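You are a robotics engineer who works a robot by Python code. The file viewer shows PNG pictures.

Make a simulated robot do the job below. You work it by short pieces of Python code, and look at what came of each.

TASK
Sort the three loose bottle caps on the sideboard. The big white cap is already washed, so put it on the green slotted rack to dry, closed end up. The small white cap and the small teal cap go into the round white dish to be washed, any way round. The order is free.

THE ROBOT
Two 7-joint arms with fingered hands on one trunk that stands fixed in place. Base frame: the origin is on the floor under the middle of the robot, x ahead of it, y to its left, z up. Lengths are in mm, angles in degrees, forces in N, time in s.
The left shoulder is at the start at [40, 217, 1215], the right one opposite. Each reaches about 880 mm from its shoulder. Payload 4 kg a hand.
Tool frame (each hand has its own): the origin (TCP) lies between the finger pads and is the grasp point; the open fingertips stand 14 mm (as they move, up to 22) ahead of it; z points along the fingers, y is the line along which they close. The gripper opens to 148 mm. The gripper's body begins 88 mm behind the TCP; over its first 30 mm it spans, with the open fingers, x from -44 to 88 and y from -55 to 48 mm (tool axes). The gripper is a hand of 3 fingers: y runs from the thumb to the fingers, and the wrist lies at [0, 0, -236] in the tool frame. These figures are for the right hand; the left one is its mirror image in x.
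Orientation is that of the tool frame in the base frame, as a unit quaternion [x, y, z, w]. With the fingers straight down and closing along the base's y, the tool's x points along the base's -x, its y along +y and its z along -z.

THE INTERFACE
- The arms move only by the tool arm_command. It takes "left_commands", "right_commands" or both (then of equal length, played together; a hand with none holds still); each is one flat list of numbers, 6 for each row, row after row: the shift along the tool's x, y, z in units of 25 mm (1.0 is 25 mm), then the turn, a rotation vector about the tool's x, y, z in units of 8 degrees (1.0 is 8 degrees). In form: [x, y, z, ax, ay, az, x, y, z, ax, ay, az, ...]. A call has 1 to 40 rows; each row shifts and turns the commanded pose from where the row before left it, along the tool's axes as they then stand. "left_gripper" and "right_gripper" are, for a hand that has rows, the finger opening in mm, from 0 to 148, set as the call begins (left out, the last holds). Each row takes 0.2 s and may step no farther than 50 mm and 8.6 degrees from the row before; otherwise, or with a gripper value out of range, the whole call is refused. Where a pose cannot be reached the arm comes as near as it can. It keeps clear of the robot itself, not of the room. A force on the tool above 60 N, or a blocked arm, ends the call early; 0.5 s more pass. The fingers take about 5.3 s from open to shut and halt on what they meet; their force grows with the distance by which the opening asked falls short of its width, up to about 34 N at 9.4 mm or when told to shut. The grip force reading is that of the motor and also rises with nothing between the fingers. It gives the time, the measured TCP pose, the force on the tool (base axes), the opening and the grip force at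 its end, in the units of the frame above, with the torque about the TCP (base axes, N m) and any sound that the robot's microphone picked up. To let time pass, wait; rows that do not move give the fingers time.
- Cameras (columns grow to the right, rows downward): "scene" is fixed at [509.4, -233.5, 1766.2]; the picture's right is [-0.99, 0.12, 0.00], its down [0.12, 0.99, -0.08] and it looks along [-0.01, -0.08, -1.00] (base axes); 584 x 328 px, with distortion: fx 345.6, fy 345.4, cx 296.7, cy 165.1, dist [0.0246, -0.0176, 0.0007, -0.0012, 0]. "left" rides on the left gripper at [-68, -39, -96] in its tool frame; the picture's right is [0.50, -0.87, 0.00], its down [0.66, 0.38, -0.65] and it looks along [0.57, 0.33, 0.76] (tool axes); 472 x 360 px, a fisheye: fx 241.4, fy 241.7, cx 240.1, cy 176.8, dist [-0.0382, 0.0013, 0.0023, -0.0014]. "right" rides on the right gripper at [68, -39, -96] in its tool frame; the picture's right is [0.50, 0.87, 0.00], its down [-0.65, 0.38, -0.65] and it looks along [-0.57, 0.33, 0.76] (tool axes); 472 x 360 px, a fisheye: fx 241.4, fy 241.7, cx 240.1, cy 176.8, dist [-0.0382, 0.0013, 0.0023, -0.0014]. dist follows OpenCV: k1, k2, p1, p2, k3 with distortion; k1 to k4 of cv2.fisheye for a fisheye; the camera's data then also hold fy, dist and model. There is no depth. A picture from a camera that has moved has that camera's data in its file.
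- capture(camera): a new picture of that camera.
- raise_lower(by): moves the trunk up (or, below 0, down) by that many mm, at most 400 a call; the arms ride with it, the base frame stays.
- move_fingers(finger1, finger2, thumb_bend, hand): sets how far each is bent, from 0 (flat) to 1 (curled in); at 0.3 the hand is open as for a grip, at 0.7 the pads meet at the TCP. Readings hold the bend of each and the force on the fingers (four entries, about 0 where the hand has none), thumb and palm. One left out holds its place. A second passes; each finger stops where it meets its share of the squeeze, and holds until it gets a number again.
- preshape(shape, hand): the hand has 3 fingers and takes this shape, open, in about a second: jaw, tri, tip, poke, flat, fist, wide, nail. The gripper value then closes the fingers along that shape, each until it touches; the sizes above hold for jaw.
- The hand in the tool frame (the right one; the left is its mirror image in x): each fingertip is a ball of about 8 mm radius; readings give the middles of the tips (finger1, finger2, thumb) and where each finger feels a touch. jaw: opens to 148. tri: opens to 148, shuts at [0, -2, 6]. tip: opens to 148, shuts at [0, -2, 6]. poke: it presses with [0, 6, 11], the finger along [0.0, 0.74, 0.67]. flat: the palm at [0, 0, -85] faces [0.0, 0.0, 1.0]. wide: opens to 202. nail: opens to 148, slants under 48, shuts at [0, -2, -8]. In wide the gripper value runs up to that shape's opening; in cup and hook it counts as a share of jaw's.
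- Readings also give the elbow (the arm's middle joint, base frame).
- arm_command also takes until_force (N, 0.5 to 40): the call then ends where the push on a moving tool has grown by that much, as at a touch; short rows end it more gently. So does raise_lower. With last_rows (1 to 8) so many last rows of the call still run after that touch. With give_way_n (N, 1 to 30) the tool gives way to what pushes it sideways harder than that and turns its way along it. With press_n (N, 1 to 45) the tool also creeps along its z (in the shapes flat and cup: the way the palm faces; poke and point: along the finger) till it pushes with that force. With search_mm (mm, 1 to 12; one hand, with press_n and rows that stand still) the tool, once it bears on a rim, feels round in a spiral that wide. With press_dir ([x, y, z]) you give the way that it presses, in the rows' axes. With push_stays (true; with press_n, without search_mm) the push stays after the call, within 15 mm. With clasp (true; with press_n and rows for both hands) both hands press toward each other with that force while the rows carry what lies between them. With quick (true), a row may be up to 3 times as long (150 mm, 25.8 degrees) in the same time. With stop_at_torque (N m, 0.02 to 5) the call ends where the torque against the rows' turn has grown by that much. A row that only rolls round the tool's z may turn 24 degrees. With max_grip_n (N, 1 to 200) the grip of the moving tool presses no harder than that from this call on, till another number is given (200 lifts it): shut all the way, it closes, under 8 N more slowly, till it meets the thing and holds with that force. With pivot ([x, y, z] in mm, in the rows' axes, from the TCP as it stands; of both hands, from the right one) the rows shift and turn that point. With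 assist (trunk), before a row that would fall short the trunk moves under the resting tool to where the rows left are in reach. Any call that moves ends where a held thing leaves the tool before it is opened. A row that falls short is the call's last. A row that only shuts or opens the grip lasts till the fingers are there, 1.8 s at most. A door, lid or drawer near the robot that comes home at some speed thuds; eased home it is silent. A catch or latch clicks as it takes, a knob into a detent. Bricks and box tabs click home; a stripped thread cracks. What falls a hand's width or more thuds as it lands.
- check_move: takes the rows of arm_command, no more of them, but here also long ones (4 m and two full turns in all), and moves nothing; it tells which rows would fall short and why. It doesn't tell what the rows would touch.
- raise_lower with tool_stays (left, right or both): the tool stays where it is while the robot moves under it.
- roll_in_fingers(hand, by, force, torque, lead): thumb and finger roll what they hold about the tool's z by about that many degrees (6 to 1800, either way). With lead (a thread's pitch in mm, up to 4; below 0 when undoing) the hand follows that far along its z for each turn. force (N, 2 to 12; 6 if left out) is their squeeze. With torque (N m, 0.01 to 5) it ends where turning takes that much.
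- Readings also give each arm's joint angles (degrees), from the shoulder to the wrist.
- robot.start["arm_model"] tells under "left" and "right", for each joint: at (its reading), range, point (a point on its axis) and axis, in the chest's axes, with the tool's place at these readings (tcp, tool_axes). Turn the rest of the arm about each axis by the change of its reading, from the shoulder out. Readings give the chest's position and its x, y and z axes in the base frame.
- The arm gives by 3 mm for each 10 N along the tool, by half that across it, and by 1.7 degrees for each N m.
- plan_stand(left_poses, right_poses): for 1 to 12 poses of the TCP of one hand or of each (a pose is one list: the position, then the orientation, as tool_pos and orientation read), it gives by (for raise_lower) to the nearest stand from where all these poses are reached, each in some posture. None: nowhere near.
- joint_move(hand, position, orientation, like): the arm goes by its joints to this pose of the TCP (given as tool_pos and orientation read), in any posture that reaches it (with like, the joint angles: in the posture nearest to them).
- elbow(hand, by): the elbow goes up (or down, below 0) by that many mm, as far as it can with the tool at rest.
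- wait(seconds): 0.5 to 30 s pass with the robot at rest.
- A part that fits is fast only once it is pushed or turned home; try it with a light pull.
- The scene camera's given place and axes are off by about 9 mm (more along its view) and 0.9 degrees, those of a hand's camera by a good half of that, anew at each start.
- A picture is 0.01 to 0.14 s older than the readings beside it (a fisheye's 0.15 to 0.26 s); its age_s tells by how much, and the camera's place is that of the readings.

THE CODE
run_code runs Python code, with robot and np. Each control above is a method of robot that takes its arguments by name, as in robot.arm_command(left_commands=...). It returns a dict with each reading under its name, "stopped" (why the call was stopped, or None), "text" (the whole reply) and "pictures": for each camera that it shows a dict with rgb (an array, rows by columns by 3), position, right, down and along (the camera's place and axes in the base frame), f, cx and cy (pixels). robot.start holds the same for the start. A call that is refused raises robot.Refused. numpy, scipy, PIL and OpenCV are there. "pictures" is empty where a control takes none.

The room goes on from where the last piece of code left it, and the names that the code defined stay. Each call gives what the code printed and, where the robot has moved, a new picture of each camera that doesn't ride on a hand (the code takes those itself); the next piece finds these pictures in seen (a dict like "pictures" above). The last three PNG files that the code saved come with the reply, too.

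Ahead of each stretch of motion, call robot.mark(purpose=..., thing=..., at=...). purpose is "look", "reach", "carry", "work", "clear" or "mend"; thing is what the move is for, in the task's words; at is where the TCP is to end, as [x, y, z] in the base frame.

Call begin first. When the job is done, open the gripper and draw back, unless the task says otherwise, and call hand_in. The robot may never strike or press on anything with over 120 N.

Request:
begin()

```text
The code runs in /workdir/runs/start0.
time: 0.0
left_tool_pos: [452.7, -14.4, 1135.6]
left_orientation: [-0.001, 1.0, 0.0, -0.001]
left_ft_force: [-0.3, -0.3, -0.5]
left_moment: [0.03, -0.03, 0.03]
left_grip_width: 147.7
left_grasp_force: 0.1
left_shape: jaw
left_bend: [0.3, 0.3, 0.3]
left_finger forces: [0.1, 0.0, 0.0, 0.0, 0.0, 0.0]
left_fingertips: [[-70.2, 40.5, 6.4], [70.7, 41.2, 5.5], [-0.1, -81.9, 5.9]]
left_joint angles: [107.6, 11.1, -84.8, 92.3, -113.6, 120.5, -48.0]
left_elbow: [384.4, 256.1, 1325.5]
right_tool_pos: [359.8, -451.4, 1097.4]
right_orientation: [0.001, 1.0, 0.001, 0.0]
right_ft_force: [0.1, 0.2, 0.4]
right_moment: [0.01, 0.03, 0.0]
right_grip_width: 147.7
right_grasp_force: 0.0
right_shape: jaw
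right_bend: [0.3, 0.3, 0.3]
right_finger forces: [0.0, 0.1, 0.1, 0.0, 0.0, 0.0]
right_fingertips: [[71.5, 40.1, 5.5], [-70.7, 41.7, 5.1], [0.0, -81.9, 6.4]]
right_joint angles: [-9.1, 114.2, 11.3, 113.6, -97.5, 98.0, 86.6]
right_elbow: [93.8, -548.4, 1363.2]
trunk travel left (down, up): [-386.0, 120.0]
chest position: [4.7, -1.8, 1213.9]
chest axes: [[1.0, 0.0004, -0.0038], [-0.0004, 1.0, 0.002], [0.0038, -0.002, 1.0]]
at 0 s; pictures: scene
```

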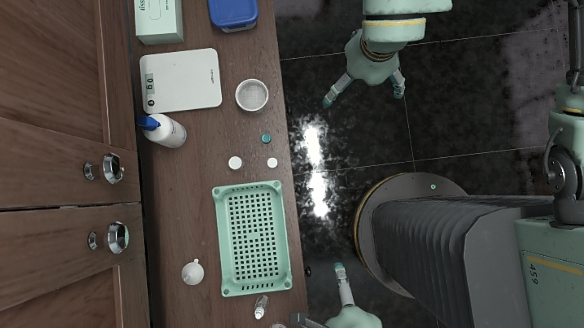

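```python
from PIL import Image
import cv2
print(robot.start.keys())
p=robot.start['pictures']['scene']
print({k:v for k,v in p.items() if k!='rgb'})
im=Image.fromarray(p['rgb'])
im.resize((584*3,328*3),Image.LANCZOS).save('s.png')
im.crop((200,65,320,200)).resize((120*8,135*8),Image.BICUBIC).save('s2.png')
L=robot.capture(camera='left');R=robot.capture(camera='right')
print(L['text'])
a=np.hstack([L['pictures']['left']['rgb'],R['pictures']['right']['rgb']])
Image.fromarray(a).resize((a.shape[1]*2,a.shape[0]*2),Image.LANCZOS).save('h.png')
print(robot.start['arm_model'])
```

```text
dict_keys(['stopped', 'text', 'time', 'left_tool_pos', 'left_orientation', 'left_ft_force', 'left_moment', 'left_grip_width', 'left_grasp_force', 'left_shape', 'left_bend', 'left_finger forces', 'left_fingertips', 'left_joint angles', 'left_elbow', 'right_tool_pos', 'right_orientation', 'right_ft_force', 'right_moment', 'right_grip_width', 'right_grasp_force', 'right_shape', 'right_bend', 'right_finger forces', 'right_fingertips', 'right_joint angles', 'right_elbow', 'trunk travel left (down, up)', 'chest position', 'chest axes', 'pictures', 'arm_model'])
{'position': array([ 509.4, -233.5, 1766.2]), 'right': array([-0.9925,  0.1226,  0.    ]), 'down': array([ 0.1222,  0.9892, -0.0804]), 'along': array([-0.0099, -0.0798, -0.9968]), 'f': 345.6, 'cx': 296.7, 'cy': 165.1, 'fy': 345.4, 'dist': array([ 0.0246, -0.0176,  0.0007, -0.0012,  0.    ]), 'model': 'radial', 'age_s': 0.109}
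taken
{'left': {'at': [107.55, 11.11, -84.81, 92.28, -113.64, 120.5, -48.0], 'range': [[-66.0, 170.0], [-23.0, 147.0], [-147.0, 147.0], [2.0, 144.0], [-164.0, 164.0], [-164.0, 164.0], [-172.0, 172.0]], 'point': [[35.4, 148.8, 0.7], [35.4, 219.0, 0.5], [137.8, 240.1, 33.3], [381.3, 260.2, 114.2], [420.1, 177.4, 135.3], [442.3, -8.4, 160.7], [442.7, -8.6, 105.7]], 'axis': [[0.0, -1.0, 0.002], [-0.3052, 0.0019, 0.9523], [-0.9344, -0.1934, -0.2991], [0.3206, -0.0906, -0.9429], [-0.1179, 0.9839, -0.1346], [0.5752, 0.646, 0.5018], [-0.0067, 0.0034, 1.0]], 'slides': [False, False, False, False, False, False, False], 'tcp': [443.9, -9.3, -74.9], 'tool_axes': [[-1.0, -0.0013, -0.0067], [-0.0013, 1.0, -0.0035], [0.0067, -0.0034, -1.0]]}, 'right': {'at': [-9.05, 114.2, 11.28, 113.64, -97.52, 98.0, 86.57], 'range': [[-66.0, 170.0], [-23.0, 147.0], [-147.0, 147.0], [2.0, 144.0], [-164.0, 164.0], [-164.0, 164.0], [-172.0, 172.0]], 'point': [[35.4, -144.0, 1.2], [35.4, -214.2, 1.4], [42.3, -314.0, 46.0], [88.3, -544.6, 150.7], [181.0, -529.7, 149.8], [348.6, -446.8, 123.4], [349.1, -447.0, 68.5]], 'axis': [[0.0, -1.0, 0.002], [-0.9881, 0.0003, 0.1536], [0.063, -0.9113, 0.4068], [-0.056, 0.4038, 0.9131], [0.8876, 0.4389, -0.1397], [0.0578, 0.8629, -0.5021], [0.0083, -0.0028, -1.0]], 'slides': [False, False, False, False, False, False, False], 'tcp': [350.6, -447.5, -112.2], 'tool_axes': [[-1.0, 0.0021, -0.0083], [0.0021, 1.0, -0.0028], [0.0083, -0.0028, -1.0]]}}
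at 0 s; pictures: s.png, s2.png, h.png
```

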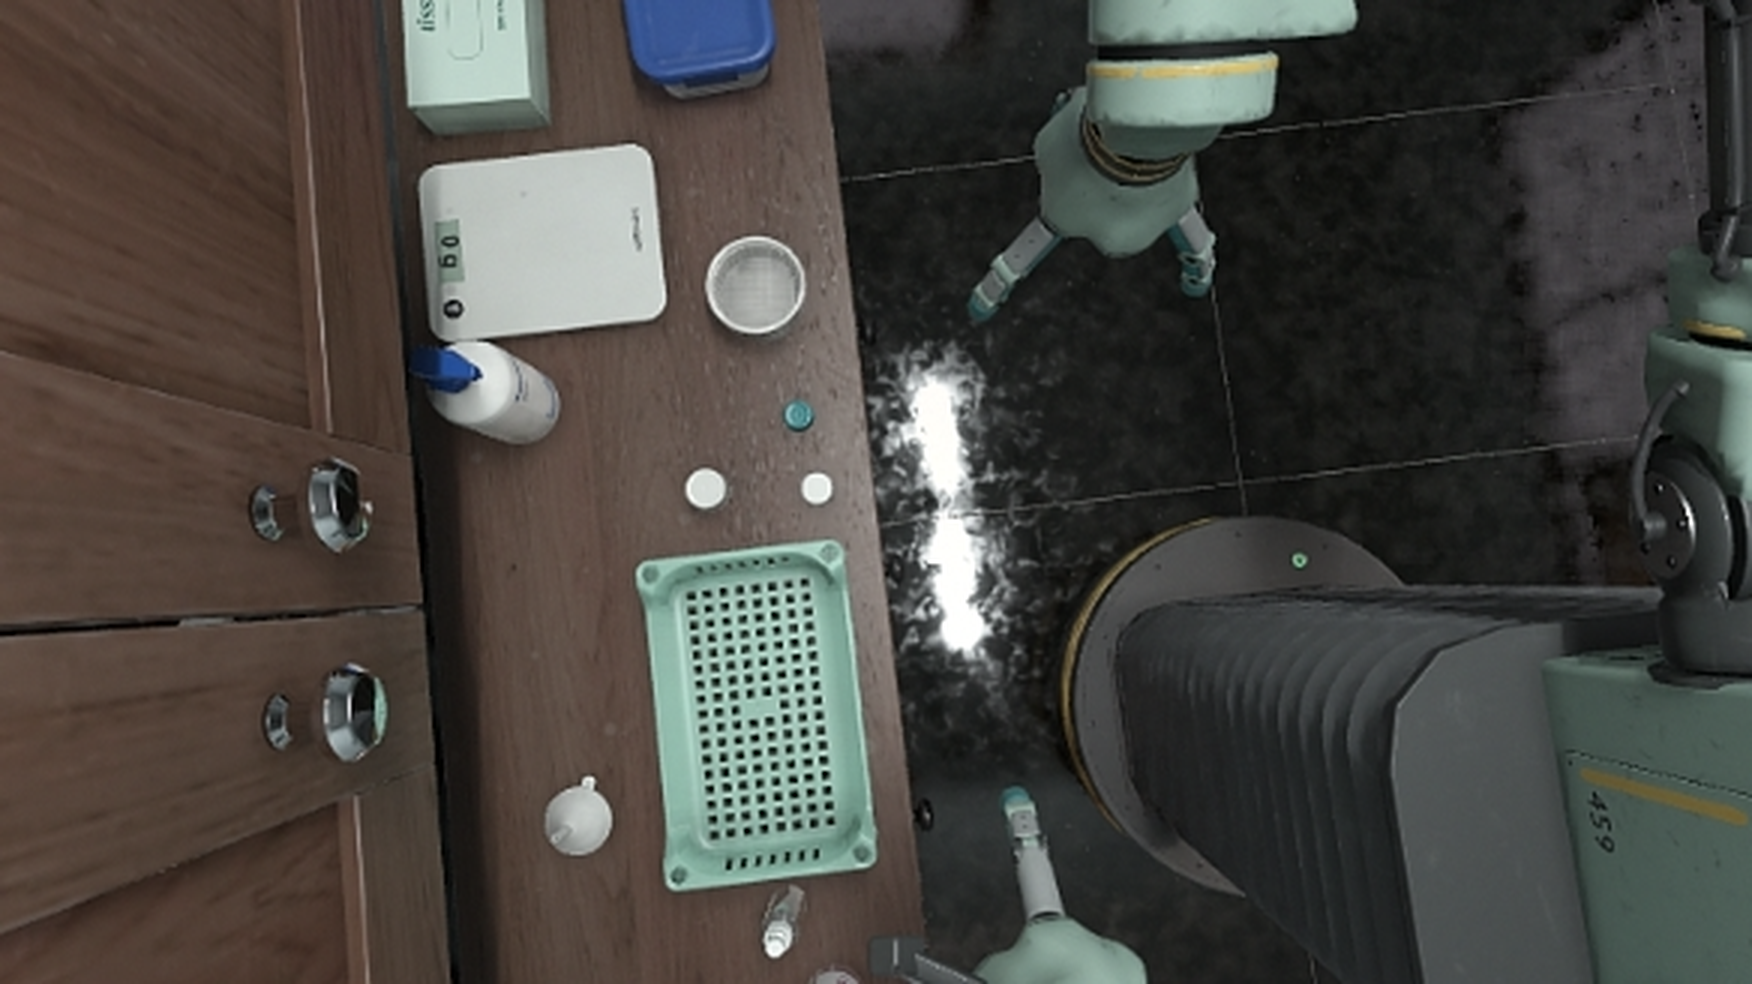

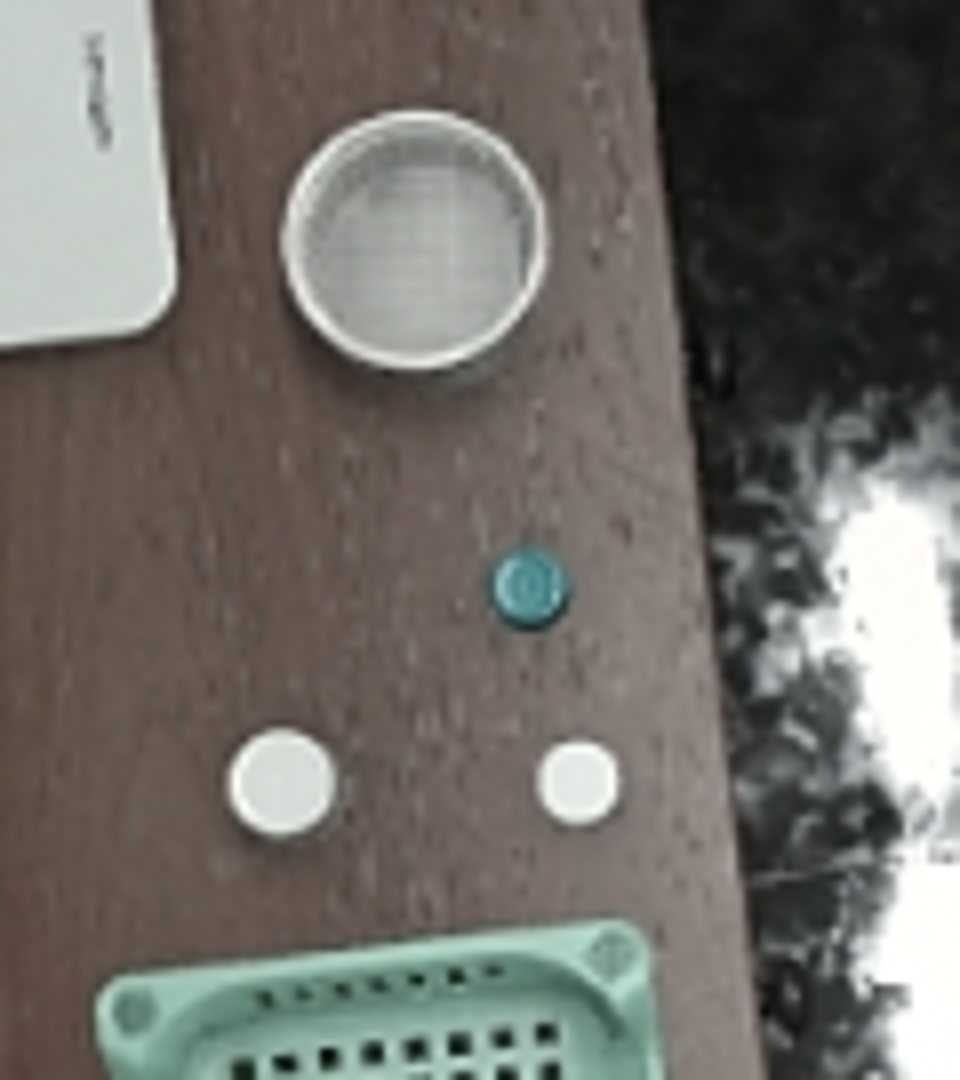

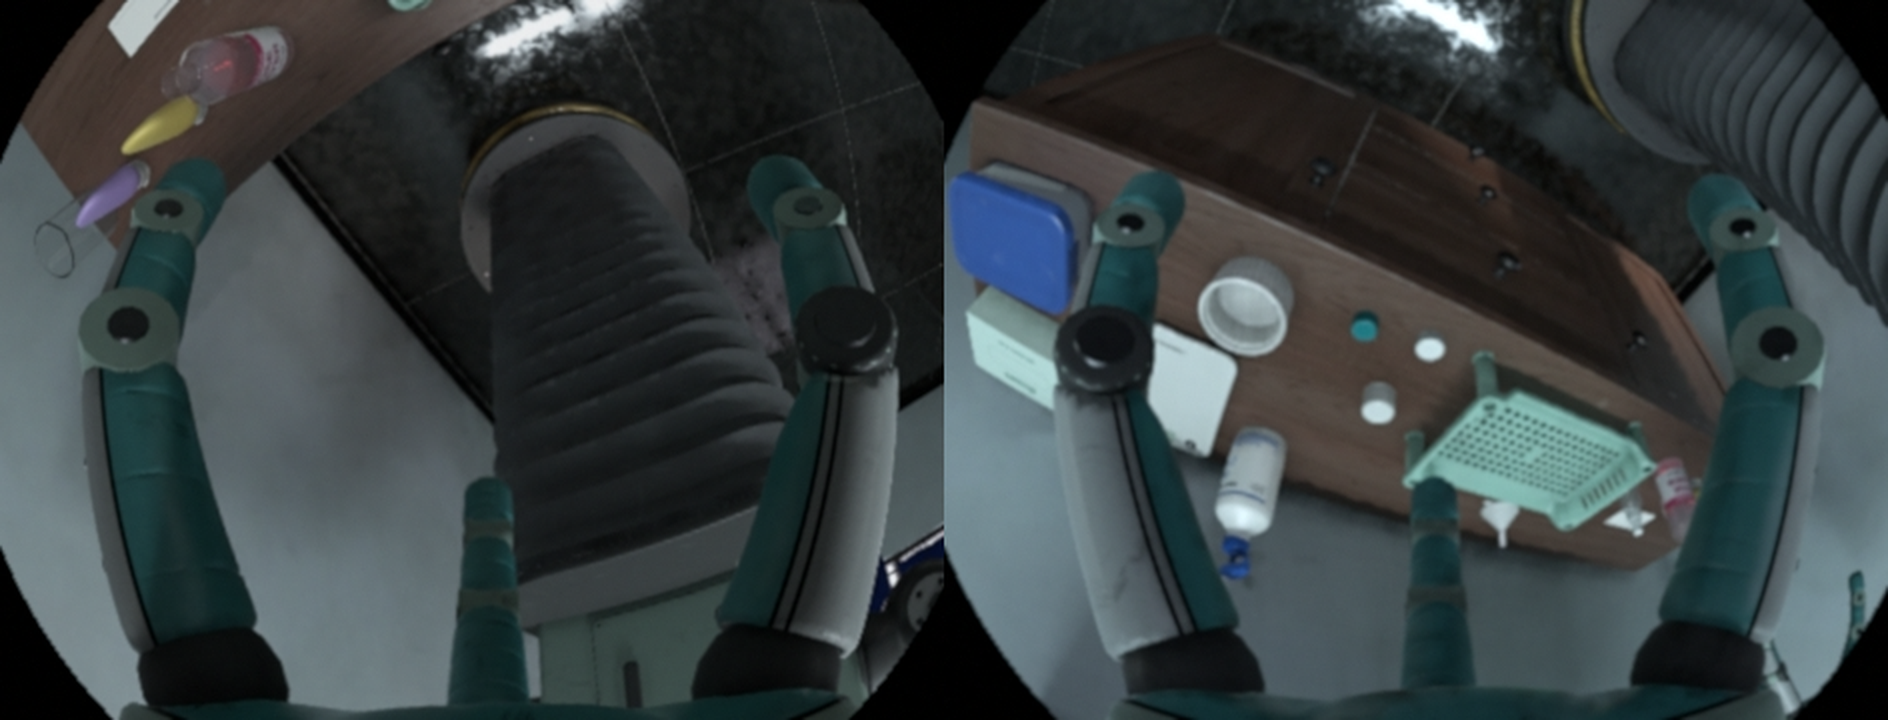

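```python
from scipy.spatial.transform import Rotation as Rot
def KD(p): return np.array([[p['f'],0,p['cx']],[0,p['fy'],p['cy']],[0,0,1.]]),np.array(p['dist'],float)
def ray(p,u,v):
    K,D=KD(p); pt=np.array([[[u,v]]],float)
    n=(cv2.fisheye.undistortPoints(pt,K,D) if 'fish' in p['model'] else cv2.undistortPoints(pt,K,D))[0,0]
    d=n[0]*p['right']+n[1]*p['down']+p['along']; return np.array(p['position'],float),d/np.linalg.norm(d)
def proj(p,X):
    K,D=KD(p); X=np.atleast_2d(X).astype(float)-p['position']
    c=np.stack([X@p['right'],X@p['down'],X@p['along']],1)
    if 'fish' in p['model']: return cv2.fisheye.projectPoints(c[:,None],np.zeros(3),np.zeros(3),K,D)[0][:,0]
    return cv2.projectPoints(c,np.zeros(3),np.zeros(3),K,D)[0][:,0]
def onz(p,u,v,z):
    o,d=ray(p,u,v); return o+d*(z-o[2])/d[2]
def tri(*obs):
    A=np.zeros((3,3));b=np.zeros(3);rs=[ray(*o) for o in obs]
    for o,d in rs:
        M=np.eye(3)-np.outer(d,d);A+=M;b+=M@o
    X=np.linalg.solve(A,b)
    return X.round(1),[round(float(np.linalg.norm(np.cross(X-o,d))),1) for o,d in rs]
def cap(c,n=6):
    ps=[robot.capture(camera=c)['pictures'][c] for _ in range(n)]
    p=dict(ps[-1]); p['rgb']=np.mean([q['rgb'] for q in ps],0).round().astype(np.uint8); return p
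def zoom(p,box,s,name,grid=10):
    from PIL import ImageDraw
    im=Image.fromarray(p['rgb']).crop(box).resize(((box[2]-box[0])*s,(box[3]-box[1])*s),Image.BICUBIC)
    d=ImageDraw.Draw(im)
    for u in range((box[0]//grid+1)*grid,box[2],grid):
        x=(u-box[0]+.5)*s; d.line([x,0,x,8],fill='yellow'); d.text((x-8,10),str(u),fill='yellow')
    for v in range((box[1]//grid+1)*grid,box[3],grid):
        y=(v-box[1]+.5)*s; d.line([0,y,8,y],fill='yellow'); d.text((10,y-5),str(v),fill='yellow')
    im.save(name); return im
S0=cap('scene');R0=cap('right')
print({k:v for k,v in R0.items() if k!='rgb'})
zoom(R0,(115,115,275,235),8,'a.png'); zoom(R0,(215,160,375,280),8,'b.png'); zoom(S0,(195,145,315,315),7,'c.png')
```

```text
{'position': array([ 291. , -490. , 1192.5]), 'right': array([-0.4989,  0.8666,  0.0013]), 'down': array([0.6557, 0.3765, 0.6544]), 'along': array([ 0.5666,  0.3273, -0.7562]), 'f': 241.4, 'cx': 240.1, 'cy': 176.8, 'fy': 241.7, 'dist': array([-0.0382,  0.0013,  0.0023, -0.0014]), 'model': 'fisheye', 'age_s': 0.194}
at 0 s; pictures: a.png, b.png, c.png
```

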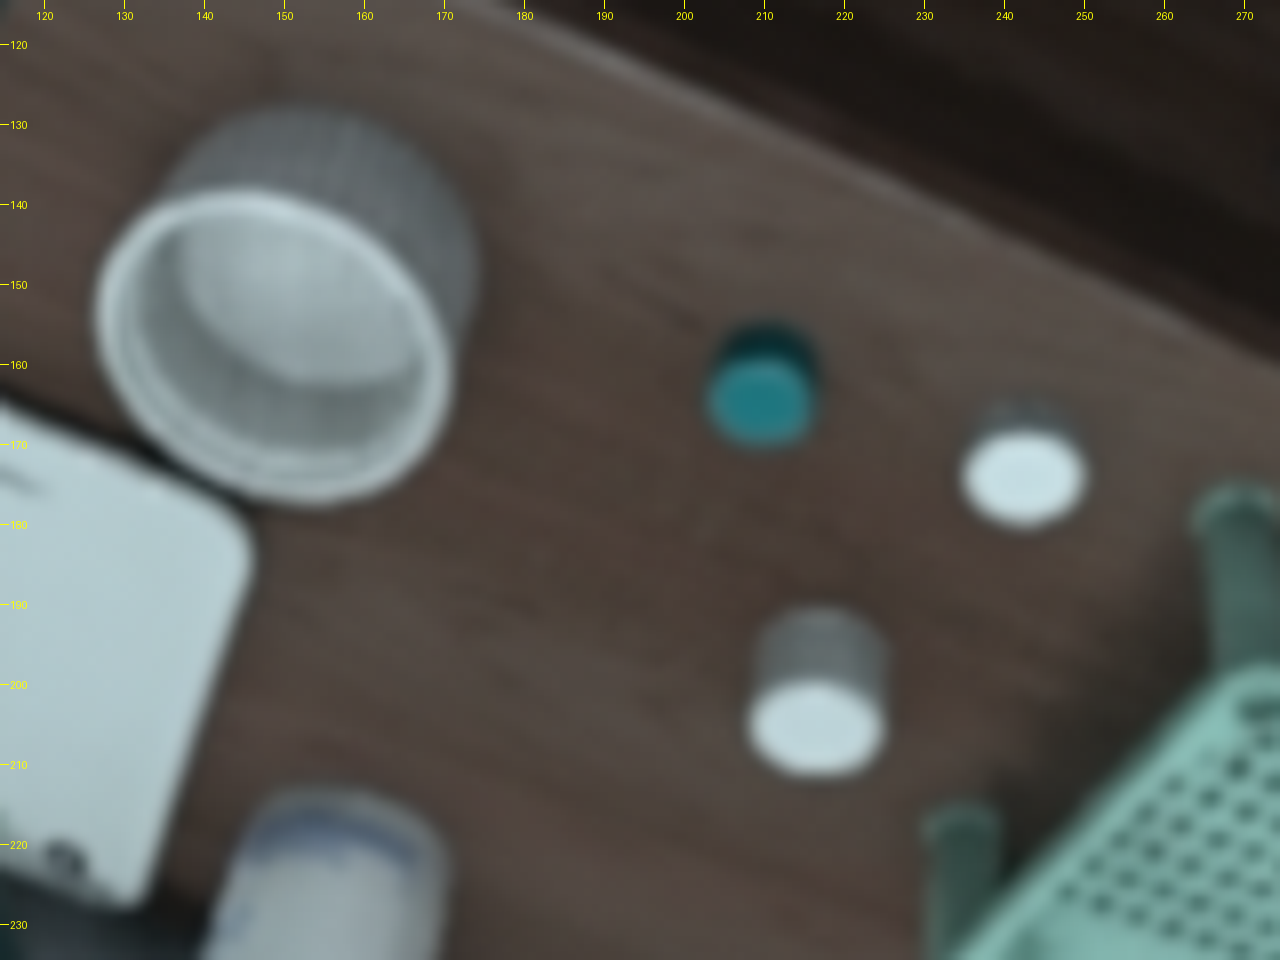

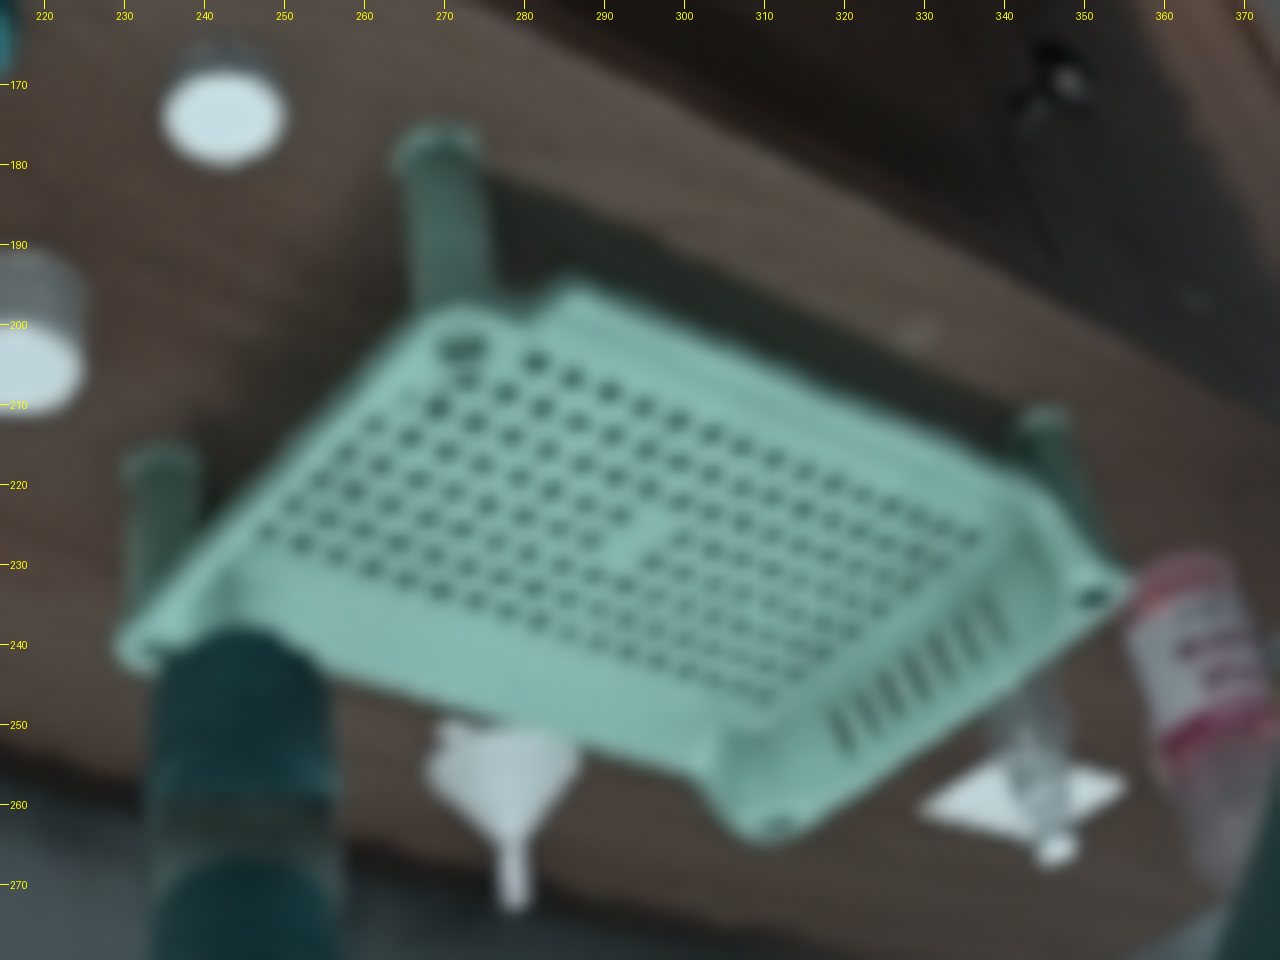

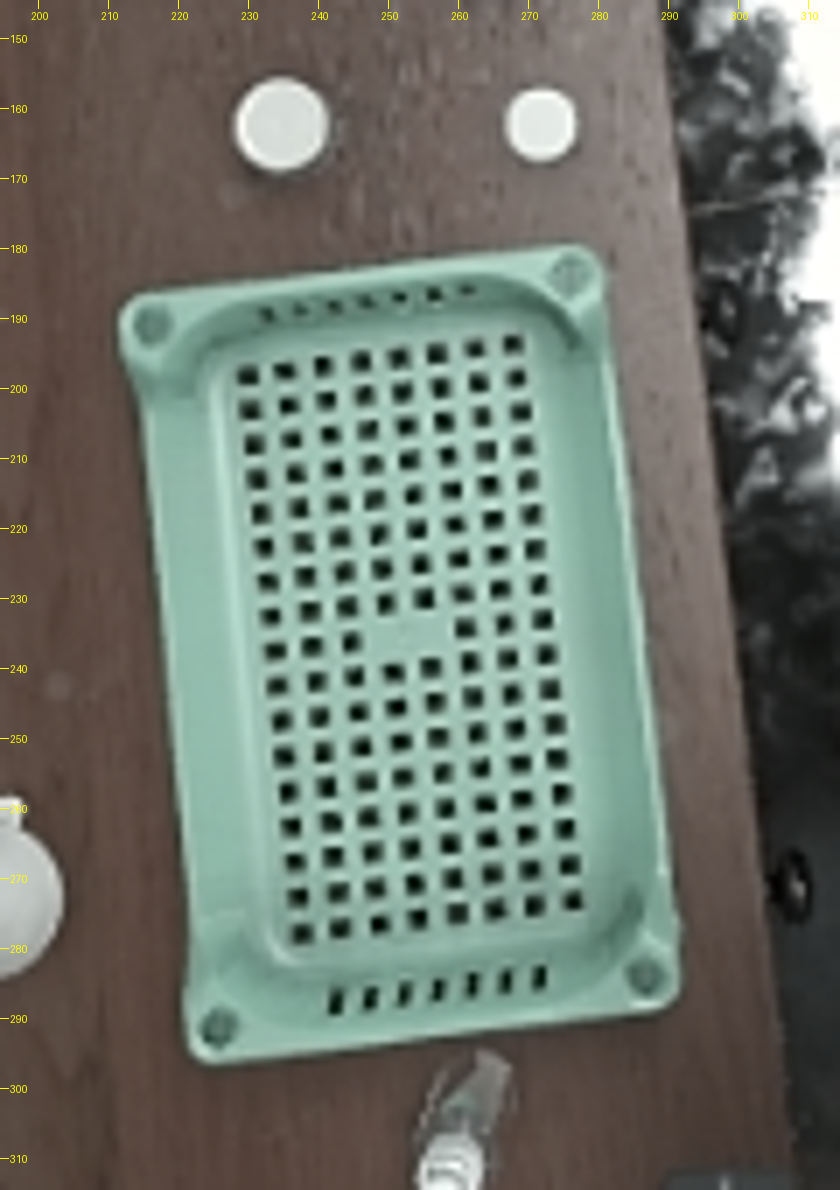

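```python
pts={'big':((234.7,162.3),(216.5,205.4)),'sw':((271.8,162.3),(242.4,174.1)),'teal':((265.7,137.8),(209.6,164.6)),
'dish':((251.5,94.5),(148.6,157.8)),'rackNR':((276,183.6),(272.3,203.1)),'rackNL':((286.8,283.8),(351,234.1)),'rackFL':((225.5,291.3),(311.5,262.5)),
'rackmid':((252.9,235.3),(294.5,226.5)),'holeNL':((276.3,273.3),(336,226.6)),'holeFL':((237.5,277.9),(310,246.3)),'holeNR':((267.8,193.6),(277,202.5))}
for k,(a,b) in pts.items(): print(k,tri((S0,*a),(R0,*b)))
for k,w in (('big',13.4),('sw',10.3),('teal',10),('dish',33)):
    X=tri((S0,*pts[k][0]),(R0,*pts[k][1]))[0]; print(k,w/345.6*(X-S0['position'])@S0['along'],[proj(R0,X-[0,0,h]).round(1) for h in (0,10,20,30,40)])
print(onz(S0,290,150,850),onz(S0,306,310,850),onz(S0,135,100,850))
```

```text
big (array([ 666.2, -336.1,  826.6]), [1.1, 1.1])
sw (array([ 567.1, -325.6,  812.9]), [0.5, 0.5])
teal (array([ 576. , -395.6,  815.5]), [0.1, 0.1])
dish (array([ 598.4, -513.2,  842.9]), [0.7, 0.7])
rackNR (array([ 558.9, -263.4,  872.6]), [0.8, 0.8])
rackNL (array([560.7,  -9. , 869.6]), [1.6, 1.6])
rackFL (array([715.5,  -9.5, 869.7]), [2.3, 2.3])
rackmid (array([ 637.2, -135. ,  832.3]), [2.1, 2.1])
holeNL (array([586.5, -29.5, 833.1]), [2.3, 2.3])
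holeFL (array([689.7, -30.8, 833. ]), [1.7, 1.7])
holeNR (array([ 581.7, -237.2,  842.1]), [5.9, 5.9])
big 36.57193604166667 [array([[216. , 205.4]]), array([[216.3, 202.2]]), array([[216.6, 199.1]]), array([[216.9, 196. ]]), array([[217.2, 193. ]])]
sw 28.522529620949076 [array([[242.2, 174.1]]), array([[242.1, 171. ]]), array([[242.1, 168. ]]), array([[242. , 165.1]]), array([[242. , 162.3]])]
teal 27.775868055555556 [array([[209.5, 164.6]]), array([[210. , 161.5]]), array([[210.5, 158.6]]), array([[210.9, 155.7]]), array([[211.4, 153. ]])]
dish 89.9273298611111 [array([[148.2, 157.8]]), array([[149.7, 154.7]]), array([[151.2, 151.7]]), array([[152.6, 148.8]]), array([[154., 146.]])]
[ 513.0853405  -349.18794253  850.        ] [522.1414112   65.80246399 850.        ] [ 909.323307   -534.29355596  850.        ]
at 0 s; pictures: none, as the robot has not moved
```

```python
Rd=Rot.from_quat([0,1,0,0])
st=robot.start
def pose(r): return np.array(r['right_tool_pos'],float),Rot.from_quat(r['right_orientation'])
def rows_to(p0,r0,way):
    out=[]
    for p,r in way:
        out+=list(r0.inv().apply(np.array(p)-p0)/25)+list((r0.inv()*r).as_rotvec(degrees=True)/8); p0,r0=np.array(p,float),r
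    return [float(x) for x in out]
def tilt(a,yaw=0): return Rot.from_euler('y',-a,degrees=True)*Rot.from_euler('z',yaw,degrees=True)*Rd
print(tilt(10).apply([0,0,1]))
P=[[666,-336,900],[666,-336,822],[637,-150,920],[637,-150,857],[567,-326,818],[598,-513,850],[598,-513,890],[576,-396,818]]
p0,r0=pose(st)
for a in (0,5,10):
    print(a,robot.plan_stand(right_poses=[list(map(float,p))+list(map(float,tilt(a).as_quat())) for p in P])['text'])
    print(robot.check_move(right_commands=rows_to(p0,r0,[(p,tilt(a)) for p in P]))['text'])
def toolray(p,r,u,v):
    o,d=ray(p,u,v);a,b=pose(r);return b.inv().apply(o-a),b.inv().apply(d)
for uv,x in (((105,97),0),((93,111),9),((79.5,172.5),11),((123,335),11)):
    o,d=toolray(R0,st,*uv); print((o+d*(x-o[0])/d[0]).round(1))
```

```text
[ 0.17364818  0.         -0.98480775]
0 by: None
right hand would fall short: row 1, 2, 3, 4, 5, 6, 7, 8 (row 1: joint 1, 2 at its end (1 is at the shoulder); short by 101.0 mm and 0.0 degrees; another posture of the arm reaches the last pose; with assist the robot looks for a place from which the rows are in reach)
right fingertips at the last pose, as now bent (base frame): [[503.0, -355.0, 813.0], [645.0, -355.0, 813.0], [574.0, -478.0, 814.0]]
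5 by: None
right hand would fall short: row 1, 2, 3, 4, 5, 6, 7, 8 (row 1: joint 1, 2 at its end (1 is at the shoulder); short by 85.0 mm and 1.0 degrees; another posture of the arm reaches the last pose; with assist the robot looks for a place from which the rows are in reach)
right fingertips at the last pose, as now bent (base frame): [[504.0, -355.0, 807.0], [646.0, -355.0, 820.0], [575.0, -478.0, 813.0]]
10 by: -100.0
right hand would fall short: row 1, 2, 3, 4, 5, 6, 7, 8 (row 1: joint 1, 2 at its end (1 is at the shoulder); short by 72.0 mm and 2.0 degrees; another posture of the arm reaches the last pose; with assist the robot looks for a place from which the rows are in reach)
right fingertips at the last pose, as now bent (base frame): [[505.0, -355.0, 801.0], [645.0, -355.0, 826.0], [575.0, -478.0, 814.0]]
[  0.  -81.6  13.4]
[  9.  -74.7 -14.5]
[ 11.  -61.3 -48.6]
[ 11.  -34.9 -88.3]
at 0 s; pictures: scene
```

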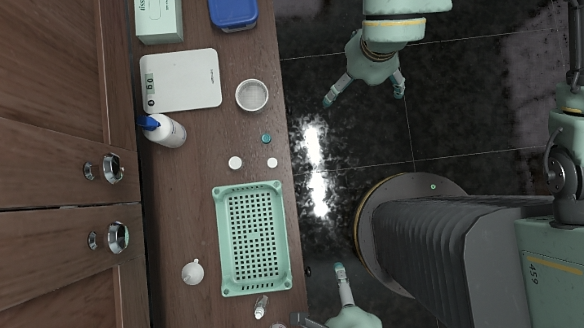

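```python
from scipy.optimize import least_squares
AM=st['arm_model']
def fk(q,hand='right',dz=0,r=st):
    m=AM[hand];Rm=np.eye(3);t=np.zeros(3);js=[]
    for i in range(7):
        a=np.array(m['axis'][i]);a/=np.linalg.norm(a);pt=np.array(m['point'][i]);js.append(Rm@pt+t)
        Ri=Rot.from_rotvec(a*np.radians(q[i]-m['at'][i])).as_matrix()
        t=t+Rm@(pt-Ri@pt);Rm=Rm@Ri
    C=np.array(r['chest axes']).T;c=np.array(r['chest position'])+[0,0,dz]
    return C@(Rm@np.array(m['tcp'])+t)+c,Rot.from_matrix(C@Rm@np.array(m['tool_axes']).T),[C@j+c for j in js]
def ik(p,R,q0,hand='right',dz=0,w=.02,r=st):
    rg=np.array(AM[hand]['range'])
    def f(q):
        a,b,_=fk(q,hand,dz,r);return np.r_[a-p,(b*R.inv()).as_rotvec(degrees=True)*4,w*(q-q0)]
    s=least_squares(f,np.clip(q0,rg[:,0]+1,rg[:,1]-1),bounds=(rg[:,0],rg[:,1]))
    return s.x.round(1),np.linalg.norm(s.fun[:6]).round(1),fk(s.x,hand,dz,r)[2][3].round()
q0=np.array(st['right_joint angles'])
for dz in (0,-100):
  for a in (0,6,10):
    print(dz,a)
    q=np.array([90,20,-80,50,-100,110,60.])
    for p in P:
        q,e,el=ik(np.array(p),tilt(a),q,dz=dz);print('  ',p,q,e,el)
for p in P:
    print(p,[robot.plan_stand(right_poses=[list(map(float,p))+list(map(float,tilt(a).as_quat()))])['by'] for a in (0,3,6,8,10,12,15)])
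```

```text
0 0
   [666, -336, 900] [  83.6   20.8  -94.5   23.3 -116.2   98.3   62.4] 0.0 [ 390. -318. 1173.]
   [666, -336, 822] [  76.    15.3  -91.9   10.9 -113.2   88.5   59.6] 7.4 [ 389. -283. 1126.]
   [637, -150, 920] [  86.    16.5  -94.1   53.  -121.   100.5   95.7] 0.0 [ 398. -291. 1187.]
   [637, -150, 857] [  79.7   14.5  -93.5   48.1 -121.8   94.3   95.9] 0.0 [ 395. -278. 1148.]
   [567, -326, 818] [  74.6   41.4  -93.2   70.6 -122.3   87.6   94.9] 0.0 [ 323. -435. 1135.]
   [598, -513, 850] [  76.9   34.9  -89.6   17.4 -114.1   92.8   44.3] 0.2 [ 349. -400. 1143.]
   [598, -513, 890] [  81.3   40.1  -91.5   28.6 -116.4   96.9   48.9] 0.0 [ 335. -428. 1169.]
   [576, -396, 818] [  72.3   43.7  -87.9   60.3 -122.5   89.2   80.9] 0.0 [ 312. -447. 1129.]
0 6
   [666, -336, 900] [  82.4   30.5  -90.1   44.7 -120.6   91.7   77.4] 0.0 [ 367. -375. 1171.]
   [666, -336, 822] [  74.7   25.5  -87.7   33.8 -119.    83.2   74.9] 0.0 [ 371. -346. 1125.]
   [637, -150, 920] [  84.3   20.8  -90.6   63.9 -127.3   97.1  104.3] 0.0 [ 390. -318. 1179.]
   [637, -150, 857] [  78.    19.2  -90.3   59.8 -128.7   90.8  105.1] 0.0 [ 387. -308. 1140.]
   [567, -326, 818] [  71.9   45.1  -89.7   78.4 -127.8   83.4  101.6] 0.0 [ 305. -453. 1128.]
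   [598, -513, 850] [  74.8   46.1  -85.7   41.  -116.    85.1   59.9] 0.0 [ 306. -458. 1145.]
   [598, -513, 890] [  79.3   48.4  -87.2   45.6 -117.6   89.8   60.6] 0.0 [ 301. -469. 1167.]
   [576, -396, 818] [  70.    48.   -85.4   69.1 -125.2   83.1   88.5] 0.0 [ 291. -467. 1126.]
0 10
   [666, -336, 900] [  80.8   34.4  -87.2   53.3 -123.9   88.3   83.8] 0.0 [ 355. -398. 1165.]
   [666, -336, 822] [  73.    30.4  -85.2   44.7 -123.    79.5   82.8] 0.0 [ 357. -375. 1121.]
   [637, -150, 920] [  83.    23.2  -88.9   70.  -131.6   95.2  109.2] 0.0 [ 385. -332. 1173.]
   [637, -150, 857] [  76.7   21.7  -88.7   66.1 -133.4   88.9  110.4] 0.0 [ 381. -323. 1134.]
   [567, -326, 818] [  70.    47.2  -87.8   83.  -131.6   80.6  106. ] 0.0 [ 294. -464. 1123.]
   [598, -513, 850] [  72.6   50.2  -82.7   49.2 -117.2   80.6   65.7] 0.0 [ 286. -477. 1141.]
   [598, -513, 890] [  77.2   52.2  -84.    53.1 -118.7   85.5   65.9] 0.0 [ 282. -486. 1163.]
   [576, -396, 818] [  67.7   50.5  -83.    74.1 -127.9   79.5   92.9] 0.0 [ 278. -479. 1121.]
-100 0
   [666, -336, 900] [  93.7   23.4  -98.1   29.4 -117.7  109.2   60.6] 0.0 [ 387. -334. 1133.]
   [666, -336, 822] [  85.9   22.3  -95.3   26.7 -116.6  100.5   63.3] 0.0 [ 388. -327. 1087.]
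   [637, -150, 920] [  95.6   16.8  -94.3   53.8 -120.1  111.    90.9] 0.0 [ 397. -293. 1148.]
   [637, -150, 857] [  89.2   17.   -93.3   54.3 -121.6  104.9   94.2] 0.0 [ 398. -294. 1108.]
   [567, -326, 818] [  85.3   44.7  -93.5   77.6 -122.3   99.4   92.6] 0.0 [ 320. -451. 1090.]
   [598, -513, 850] [  88.7   42.8  -95.7   34.3 -117.3  103.2   49.2] 0.0 [ 328. -442. 1105.]
   [598, -513, 890] [  93.4   42.9  -97.8   34.8 -118.6  108.    47.1] 0.0 [ 328. -443. 1128.]
   [576, -396, 818] [  84.3   47.6  -91.6   68.1 -122.3  100.1   79.8] 0.0 [ 307. -465. 1087.]
-100 6
   [666, -336, 900] [  92.9   31.8  -92.9   47.7 -120.8  102.4   74. ] 0.0 [ 366. -383. 1130.]
   [666, -336, 822] [  84.7   31.2  -90.7   46.3 -120.7   94.    77.2] 0.0 [ 367. -379. 1084.]
   [637, -150, 920] [  94.5   21.1  -91.2   64.6 -124.3  106.5   99.8] 0.0 [ 391. -319. 1142.]
   [637, -150, 857] [  88.    21.3  -90.7   65.  -126.3  100.6  103. ] 0.0 [ 391. -320. 1102.]
   [567, -326, 818] [  83.4   48.2  -90.9   85.  -126.1   94.7   99.1] 0.0 [ 304. -468. 1084.]
   [598, -513, 850] [  87.2   50.2  -91.1   49.  -118.3   96.4   59.6] 0.0 [ 297. -477. 1101.]
   [598, -513, 890] [  92.2   50.4  -92.8   49.4 -119.5  101.3   57.6] 0.0 [ 296. -478. 1123.]
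   [576, -396, 818] [  82.4   51.7  -88.9   76.3 -124.3   94.2   86.8] 0.0 [ 288. -484. 1082.]
-100 10
   [666, -336, 900] [  91.6   35.7  -89.7   56.  -123.5   99.    80.2] 0.0 [ 354. -404. 1123.]
   [666, -336, 822] [  83.2   35.   -87.8   54.6 -123.8   90.6   83.4] 0.0 [ 354. -401. 1078.]
   [637, -150, 920] [  93.4   23.5  -89.2   70.8 -127.9  104.4  104.7] 0.0 [ 386. -334. 1136.]
   [637, -150, 857] [  86.9   23.6  -89.    71.1 -130.3   98.7  107.9] 0.0 [ 386. -335. 1096.]
   [567, -326, 818] [  81.7   50.4  -88.8   89.6 -129.2   92.   103. ] 0.0 [ 293. -478. 1078.]
   [598, -513, 850] [  85.2   53.9  -87.6   56.1 -119.4   92.3   64.7] 0.0 [ 279. -493. 1096.]
   [598, -513, 890] [  90.3   54.2  -89.    56.5 -120.6   97.4   62.7] 0.0 [ 278. -494. 1117.]
   [576, -396, 818] [  80.3   54.2  -86.3   81.1 -126.5   90.9   90.8] 0.0 [ 275. -495. 1077.]
[666, -336, 900] [None, None, -100.0, 0.0, -100.0, -100.0, -100.0]
[666, -336, 822] [None, None, None, -100.0, -100.0, -100.0, -100.0]
[637, -150, 920] [0.0, 0.0, 0.0, 0.0, 0.0, 0.0, 0.0]
[637, -150, 857] [-100.0, -100.0, -100.0, -100.0, -100.0, -100.0, -100.0]
[567, -326, 818] [-100.0, -100.0, -100.0, -100.0, -100.0, 0.0, 0.0]
[598, -513, 850] [None, None, -100.0, -100.0, -100.0, -100.0, -100.0]
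[598, -513, 890] [None, None, -100.0, -100.0, -100.0, -100.0, -100.0]
[576, -396, 818] [-100.0, -100.0, -100.0, -100.0, -100.0, -100.0, -100.0]
at 0 s; pictures: scene
```

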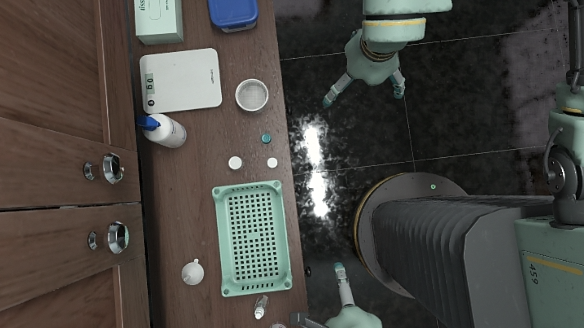

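```python
for tgt,dz in (([620,-355,935],-120),([560,-380,1060],0)):
    q1,e,el=ik(np.array(tgt),tilt(0),np.array([90,35,-90,50,-118,108,70.]),dz=dz);print(q1,e,el)
    for s in np.linspace(0,1,9):
        a,b,js=fk(q0+(q1-q0)*s,dz=dz);print(a.round(),b.apply([0,0,1]).round(2),js[3].round(),js[5].round(),proj(S0,js[5]+[60,0,60]).round())
print('back edge',onz(R0,220,255,798),onz(R0,300,275,798))
print('spray top',tri((S0,148,122),(R0,146,283)))
print(robot.joint_move.__doc__)
```

```text
[  99.9   36.6  -96.    54.2 -122.3  116.1   68.7] 0.0 [ 347. -410. 1145.]
[ 355. -449.  979.] [ 0. -0. -1.] [  94. -547. 1243.] [ 354. -449. 1215.] [[343.  39.]]
[ 353. -497.  953.] [ 0.06  0.12 -0.99] [  63. -570. 1187.] [ 339. -525. 1187.] [[344.  -1.]]
[ 361. -517.  910.] [ 0.09  0.24 -0.97] [  61. -581. 1125.] [ 340. -574. 1137.] [[336. -12.]]
[ 386. -507.  863.] [ 0.09  0.35 -0.93] [  87. -579. 1070.] [ 366. -590. 1082.] [[318.  -2.]]
[ 425. -476.  827.] [ 0.05  0.42 -0.91] [ 135. -564. 1032.] [ 414. -575. 1040.] [[293.  20.]]
[ 474. -433.  812.] [-0.01  0.43 -0.9 ] [ 197. -539. 1020.] [ 476. -535. 1025.] [[265.  47.]]
[ 525. -393.  823.] [-0.06  0.36 -0.93] [ 261. -503. 1037.] [ 539. -478. 1043.] [[236.  74.]]
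[ 575. -366.  863.] [-0.06  0.21 -0.98] [ 314. -459. 1081.] [ 589. -416. 1092.] [[207. 102.]]
[ 620. -355.  935.] [ 0. -0. -1.] [ 347. -410. 1145.] [ 620. -355. 1171.] [[179. 129.]]
[ 101.3   48.9  -94.5   74.4 -123.8  118.1   75.6] 0.0 [ 298. -472. 1264.]
[ 355. -449. 1099.] [ 0. -0. -1.] [  94. -547. 1363.] [ 354. -449. 1335.] [[358.  -9.]]
[ 347. -490. 1079.] [ 0.05  0.09 -0.99] [  62. -567. 1317.] [ 336. -511. 1314.] [[362. -50.]]
[ 349. -507. 1045.] [ 0.07  0.19 -0.98] [  54. -579. 1264.] [ 332. -552. 1276.] [[356. -60.]]
[ 366. -500. 1009.] [ 0.07  0.28 -0.96] [  71. -581. 1215.] [ 350. -567. 1234.] [[337. -47.]]
[ 398. -476.  981.] [ 0.05  0.35 -0.94] [ 109. -574. 1180.] [ 387. -557. 1202.] [[311. -24.]]
[ 437. -443.  970.] [ 0.01  0.36 -0.93] [ 160. -559. 1165.] [ 436. -527. 1190.] [[282.   4.]]
[ 480. -411.  978.] [-0.03  0.3  -0.95] [ 215. -536. 1175.] [ 487. -482. 1202.] [[251.  32.]]
[ 522. -388. 1007.] [-0.04  0.18 -0.98] [ 264. -506. 1209.] [ 531. -431. 1238.] [[221.  59.]]
[ 560. -380. 1060.] [-0. -0. -1.] [ 298. -471. 1264.] [ 560. -379. 1295.] [[191.  84.]]
back edge [ 903.68389632 -210.6040871   798.        ] [904.19855743 129.42324842 798.        ]
spray top (array([ 821.9, -431.4,  992.4]), [2.3, 2.3])
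None
at 0 s; pictures: none, as the robot has not moved
```

```python
tgt=[530.,-395.,1060.]
q1,e,el=ik(np.array(tgt),tilt(0),np.array([90,50,-90,80,-122,110,80.]));print(q1,e,el)
robot.mark(purpose='reach',thing='big white cap',at=[666,-336,822])
try:
    r=robot.joint_move(hand='right',position=tgt,orientation=[0,1,0,0],like=[float(x) for x in q1]);print(r['text'])
    R1=cap('right'); Image.fromarray(R1['rgb']).resize((1416,1080),Image.BICUBIC).save('a.png')
except robot.Refused as ex: print('refused',ex)
```

```text
[ 101.3   54.6  -93.2   82.  -125.   119.6   77. ] 0.0 [ 272. -496. 1259.]
time: 5.2
left_tool_pos: [452.6, -14.4, 1135.4]
left_orientation: [-0.001, 1.0, 0.001, -0.001]
left_ft_force: [0.1, -0.1, 0.4]
left_moment: [0.0, 0.0, -0.02]
left_grip_width: 147.7
left_grasp_force: 0.0
left_shape: jaw
left_bend: [0.3, 0.3, 0.3]
left_finger forces: [0.0, 0.0, 0.1, 0.0, 0.0, 0.0]
left_fingertips: [[-70.2, 40.5, 6.4], [70.7, 41.2, 5.5], [-0.1, -81.9, 5.9]]
left_joint angles: [107.8, 11.1, -85.1, 92.4, -113.2, 120.2, -47.7]
left_elbow: [386.8, 255.3, 1328.1]
right_tool_pos: [530.9, -394.2, 1060.1]
right_orientation: [0.002, 1.0, 0.001, -0.002]
right_ft_force: [0.7, -0.4, -0.7]
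right_moment: [0.01, -0.02, -0.03]
right_grip_width: 147.7
right_grasp_force: 0.0
right_shape: jaw
right_bend: [0.3, 0.3, 0.3]
right_finger forces: [0.1, 0.1, 0.0, 0.1, 0.0, 0.0]
right_fingertips: [[71.5, 40.1, 5.5], [-70.7, 41.7, 5.1], [0.0, -81.9, 6.4]]
right_joint angles: [101.0, 55.2, -91.9, 83.7, -125.8, 120.7, 77.7]
right_elbow: [269.9, -499.8, 1261.0]
trunk travel left (down, up): [-386.0, 120.0]
chest position: [5.3, -2.3, 1213.8]
chest axes: [[1.0, 0.0, -0.0047], [0.0, 1.0, 0.0017], [0.0047, -0.0017, 1.0]]
at 5 s; pictures: scene, a.png
```

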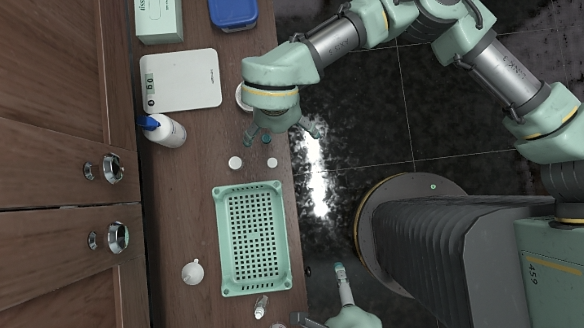

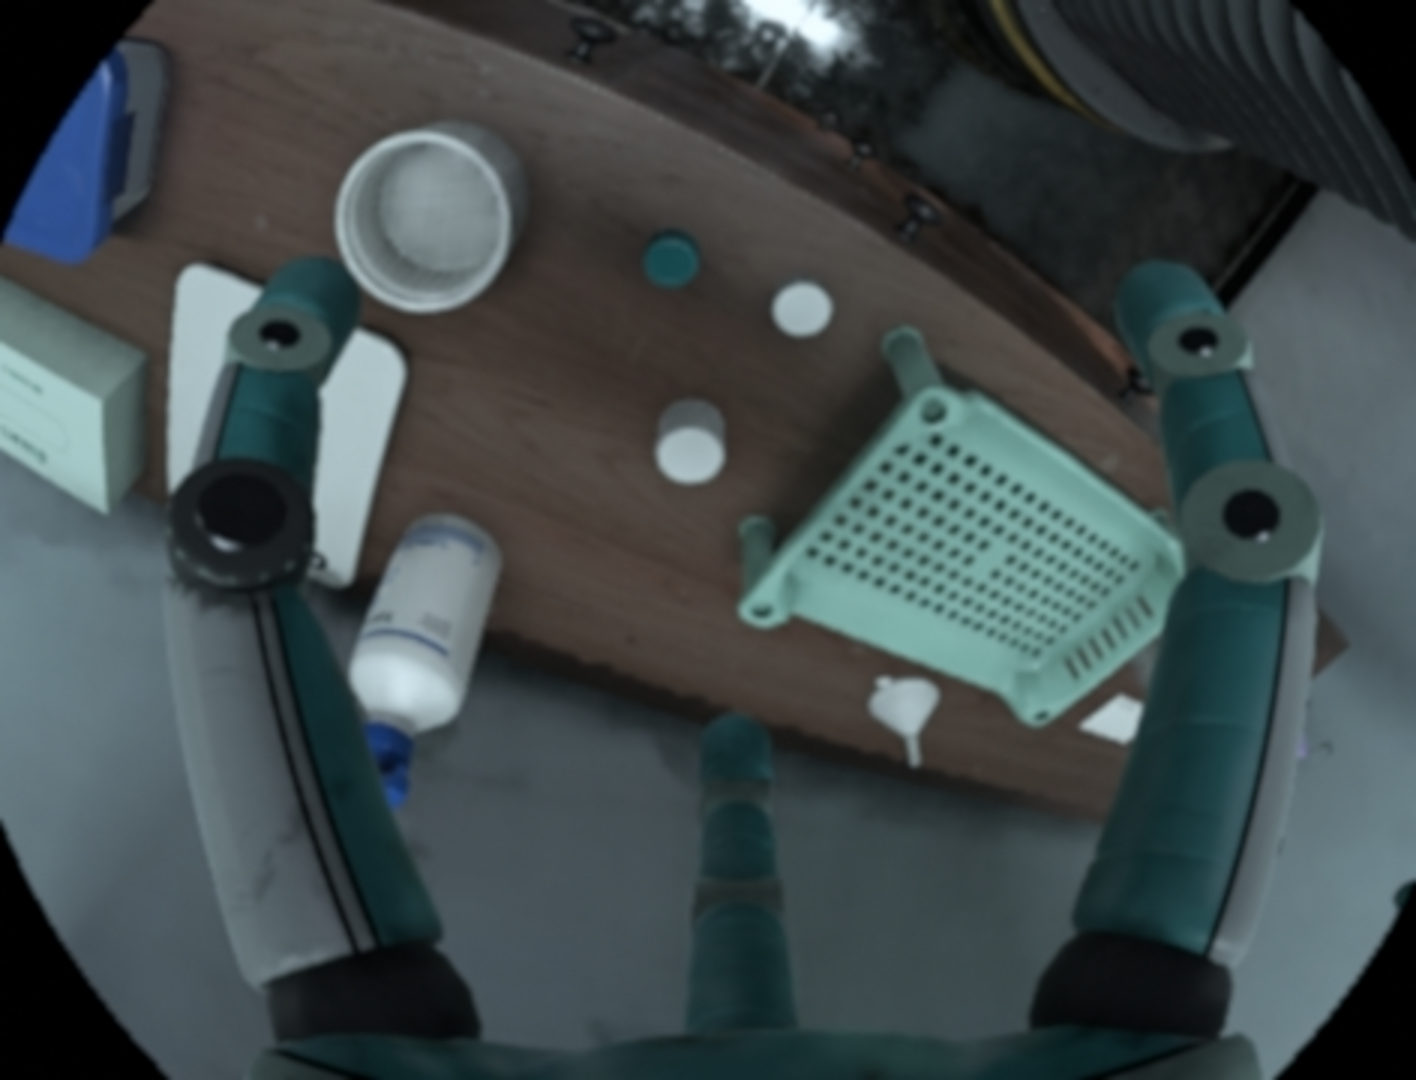

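```python
r1=r
r=robot.raise_lower(by=-120);r2=r
def show(r):
    for k in ('stopped','time','right_tool_pos','right_orientation','right_ft_force','right_moment','right_grip_width','right_grasp_force','right_bend','right_finger forces','right_fingertips','right_joint angles','chest position'): print(k,r[k])
    for l in r['text'].split('\n'):
        if l.split(':')[0] not in st and l.strip(): print('>>',l)
show(r)
R2=cap('right'); Image.fromarray(R2['rgb']).resize((1416,1080),Image.BICUBIC).save('a.png')
p0,r0=pose(r)
for a in (0,4,8):
    print(a,robot.check_move(right_commands=rows_to(p0,r0,[(p,tilt(a)) for p in P]))['text'])
```

```text
stopped None
time 7.4
right_tool_pos [529.6, -395.3, 940.5]
right_orientation [0.003, 1.0, 0.001, -0.001]
right_ft_force [-0.7, 0.2, -0.7]
right_moment [-0.04, -0.05, -0.03]
right_grip_width 147.7
right_grasp_force 0.0
right_bend [0.3, 0.3, 0.3]
right_finger forces [0.0, 0.1, 0.0, 0.0, 0.0, 0.0]
right_fingertips [[71.5, 40.1, 5.5], [-70.7, 41.7, 5.1], [0.0, -81.9, 6.4]]
right_joint angles [101.4, 55.1, -92.4, 83.4, -125.4, 120.4, 77.6]
chest position [3.6, -1.0, 1095.1]
0 every row is in reach
right fingertips at the last pose, as now bent (base frame): [[505.0, -355.0, 812.0], [647.0, -354.0, 812.0], [577.0, -478.0, 812.0]]
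4 every row is in reach
right fingertips at the last pose, as now bent (base frame): [[506.0, -355.0, 807.0], [648.0, -354.0, 817.0], [578.0, -478.0, 813.0]]
8 every row is in reach
right fingertips at the last pose, as now bent (base frame): [[507.0, -355.0, 802.0], [648.0, -354.0, 822.0], [578.0, -478.0, 813.0]]
at 7 s; pictures: scene, a.png
```

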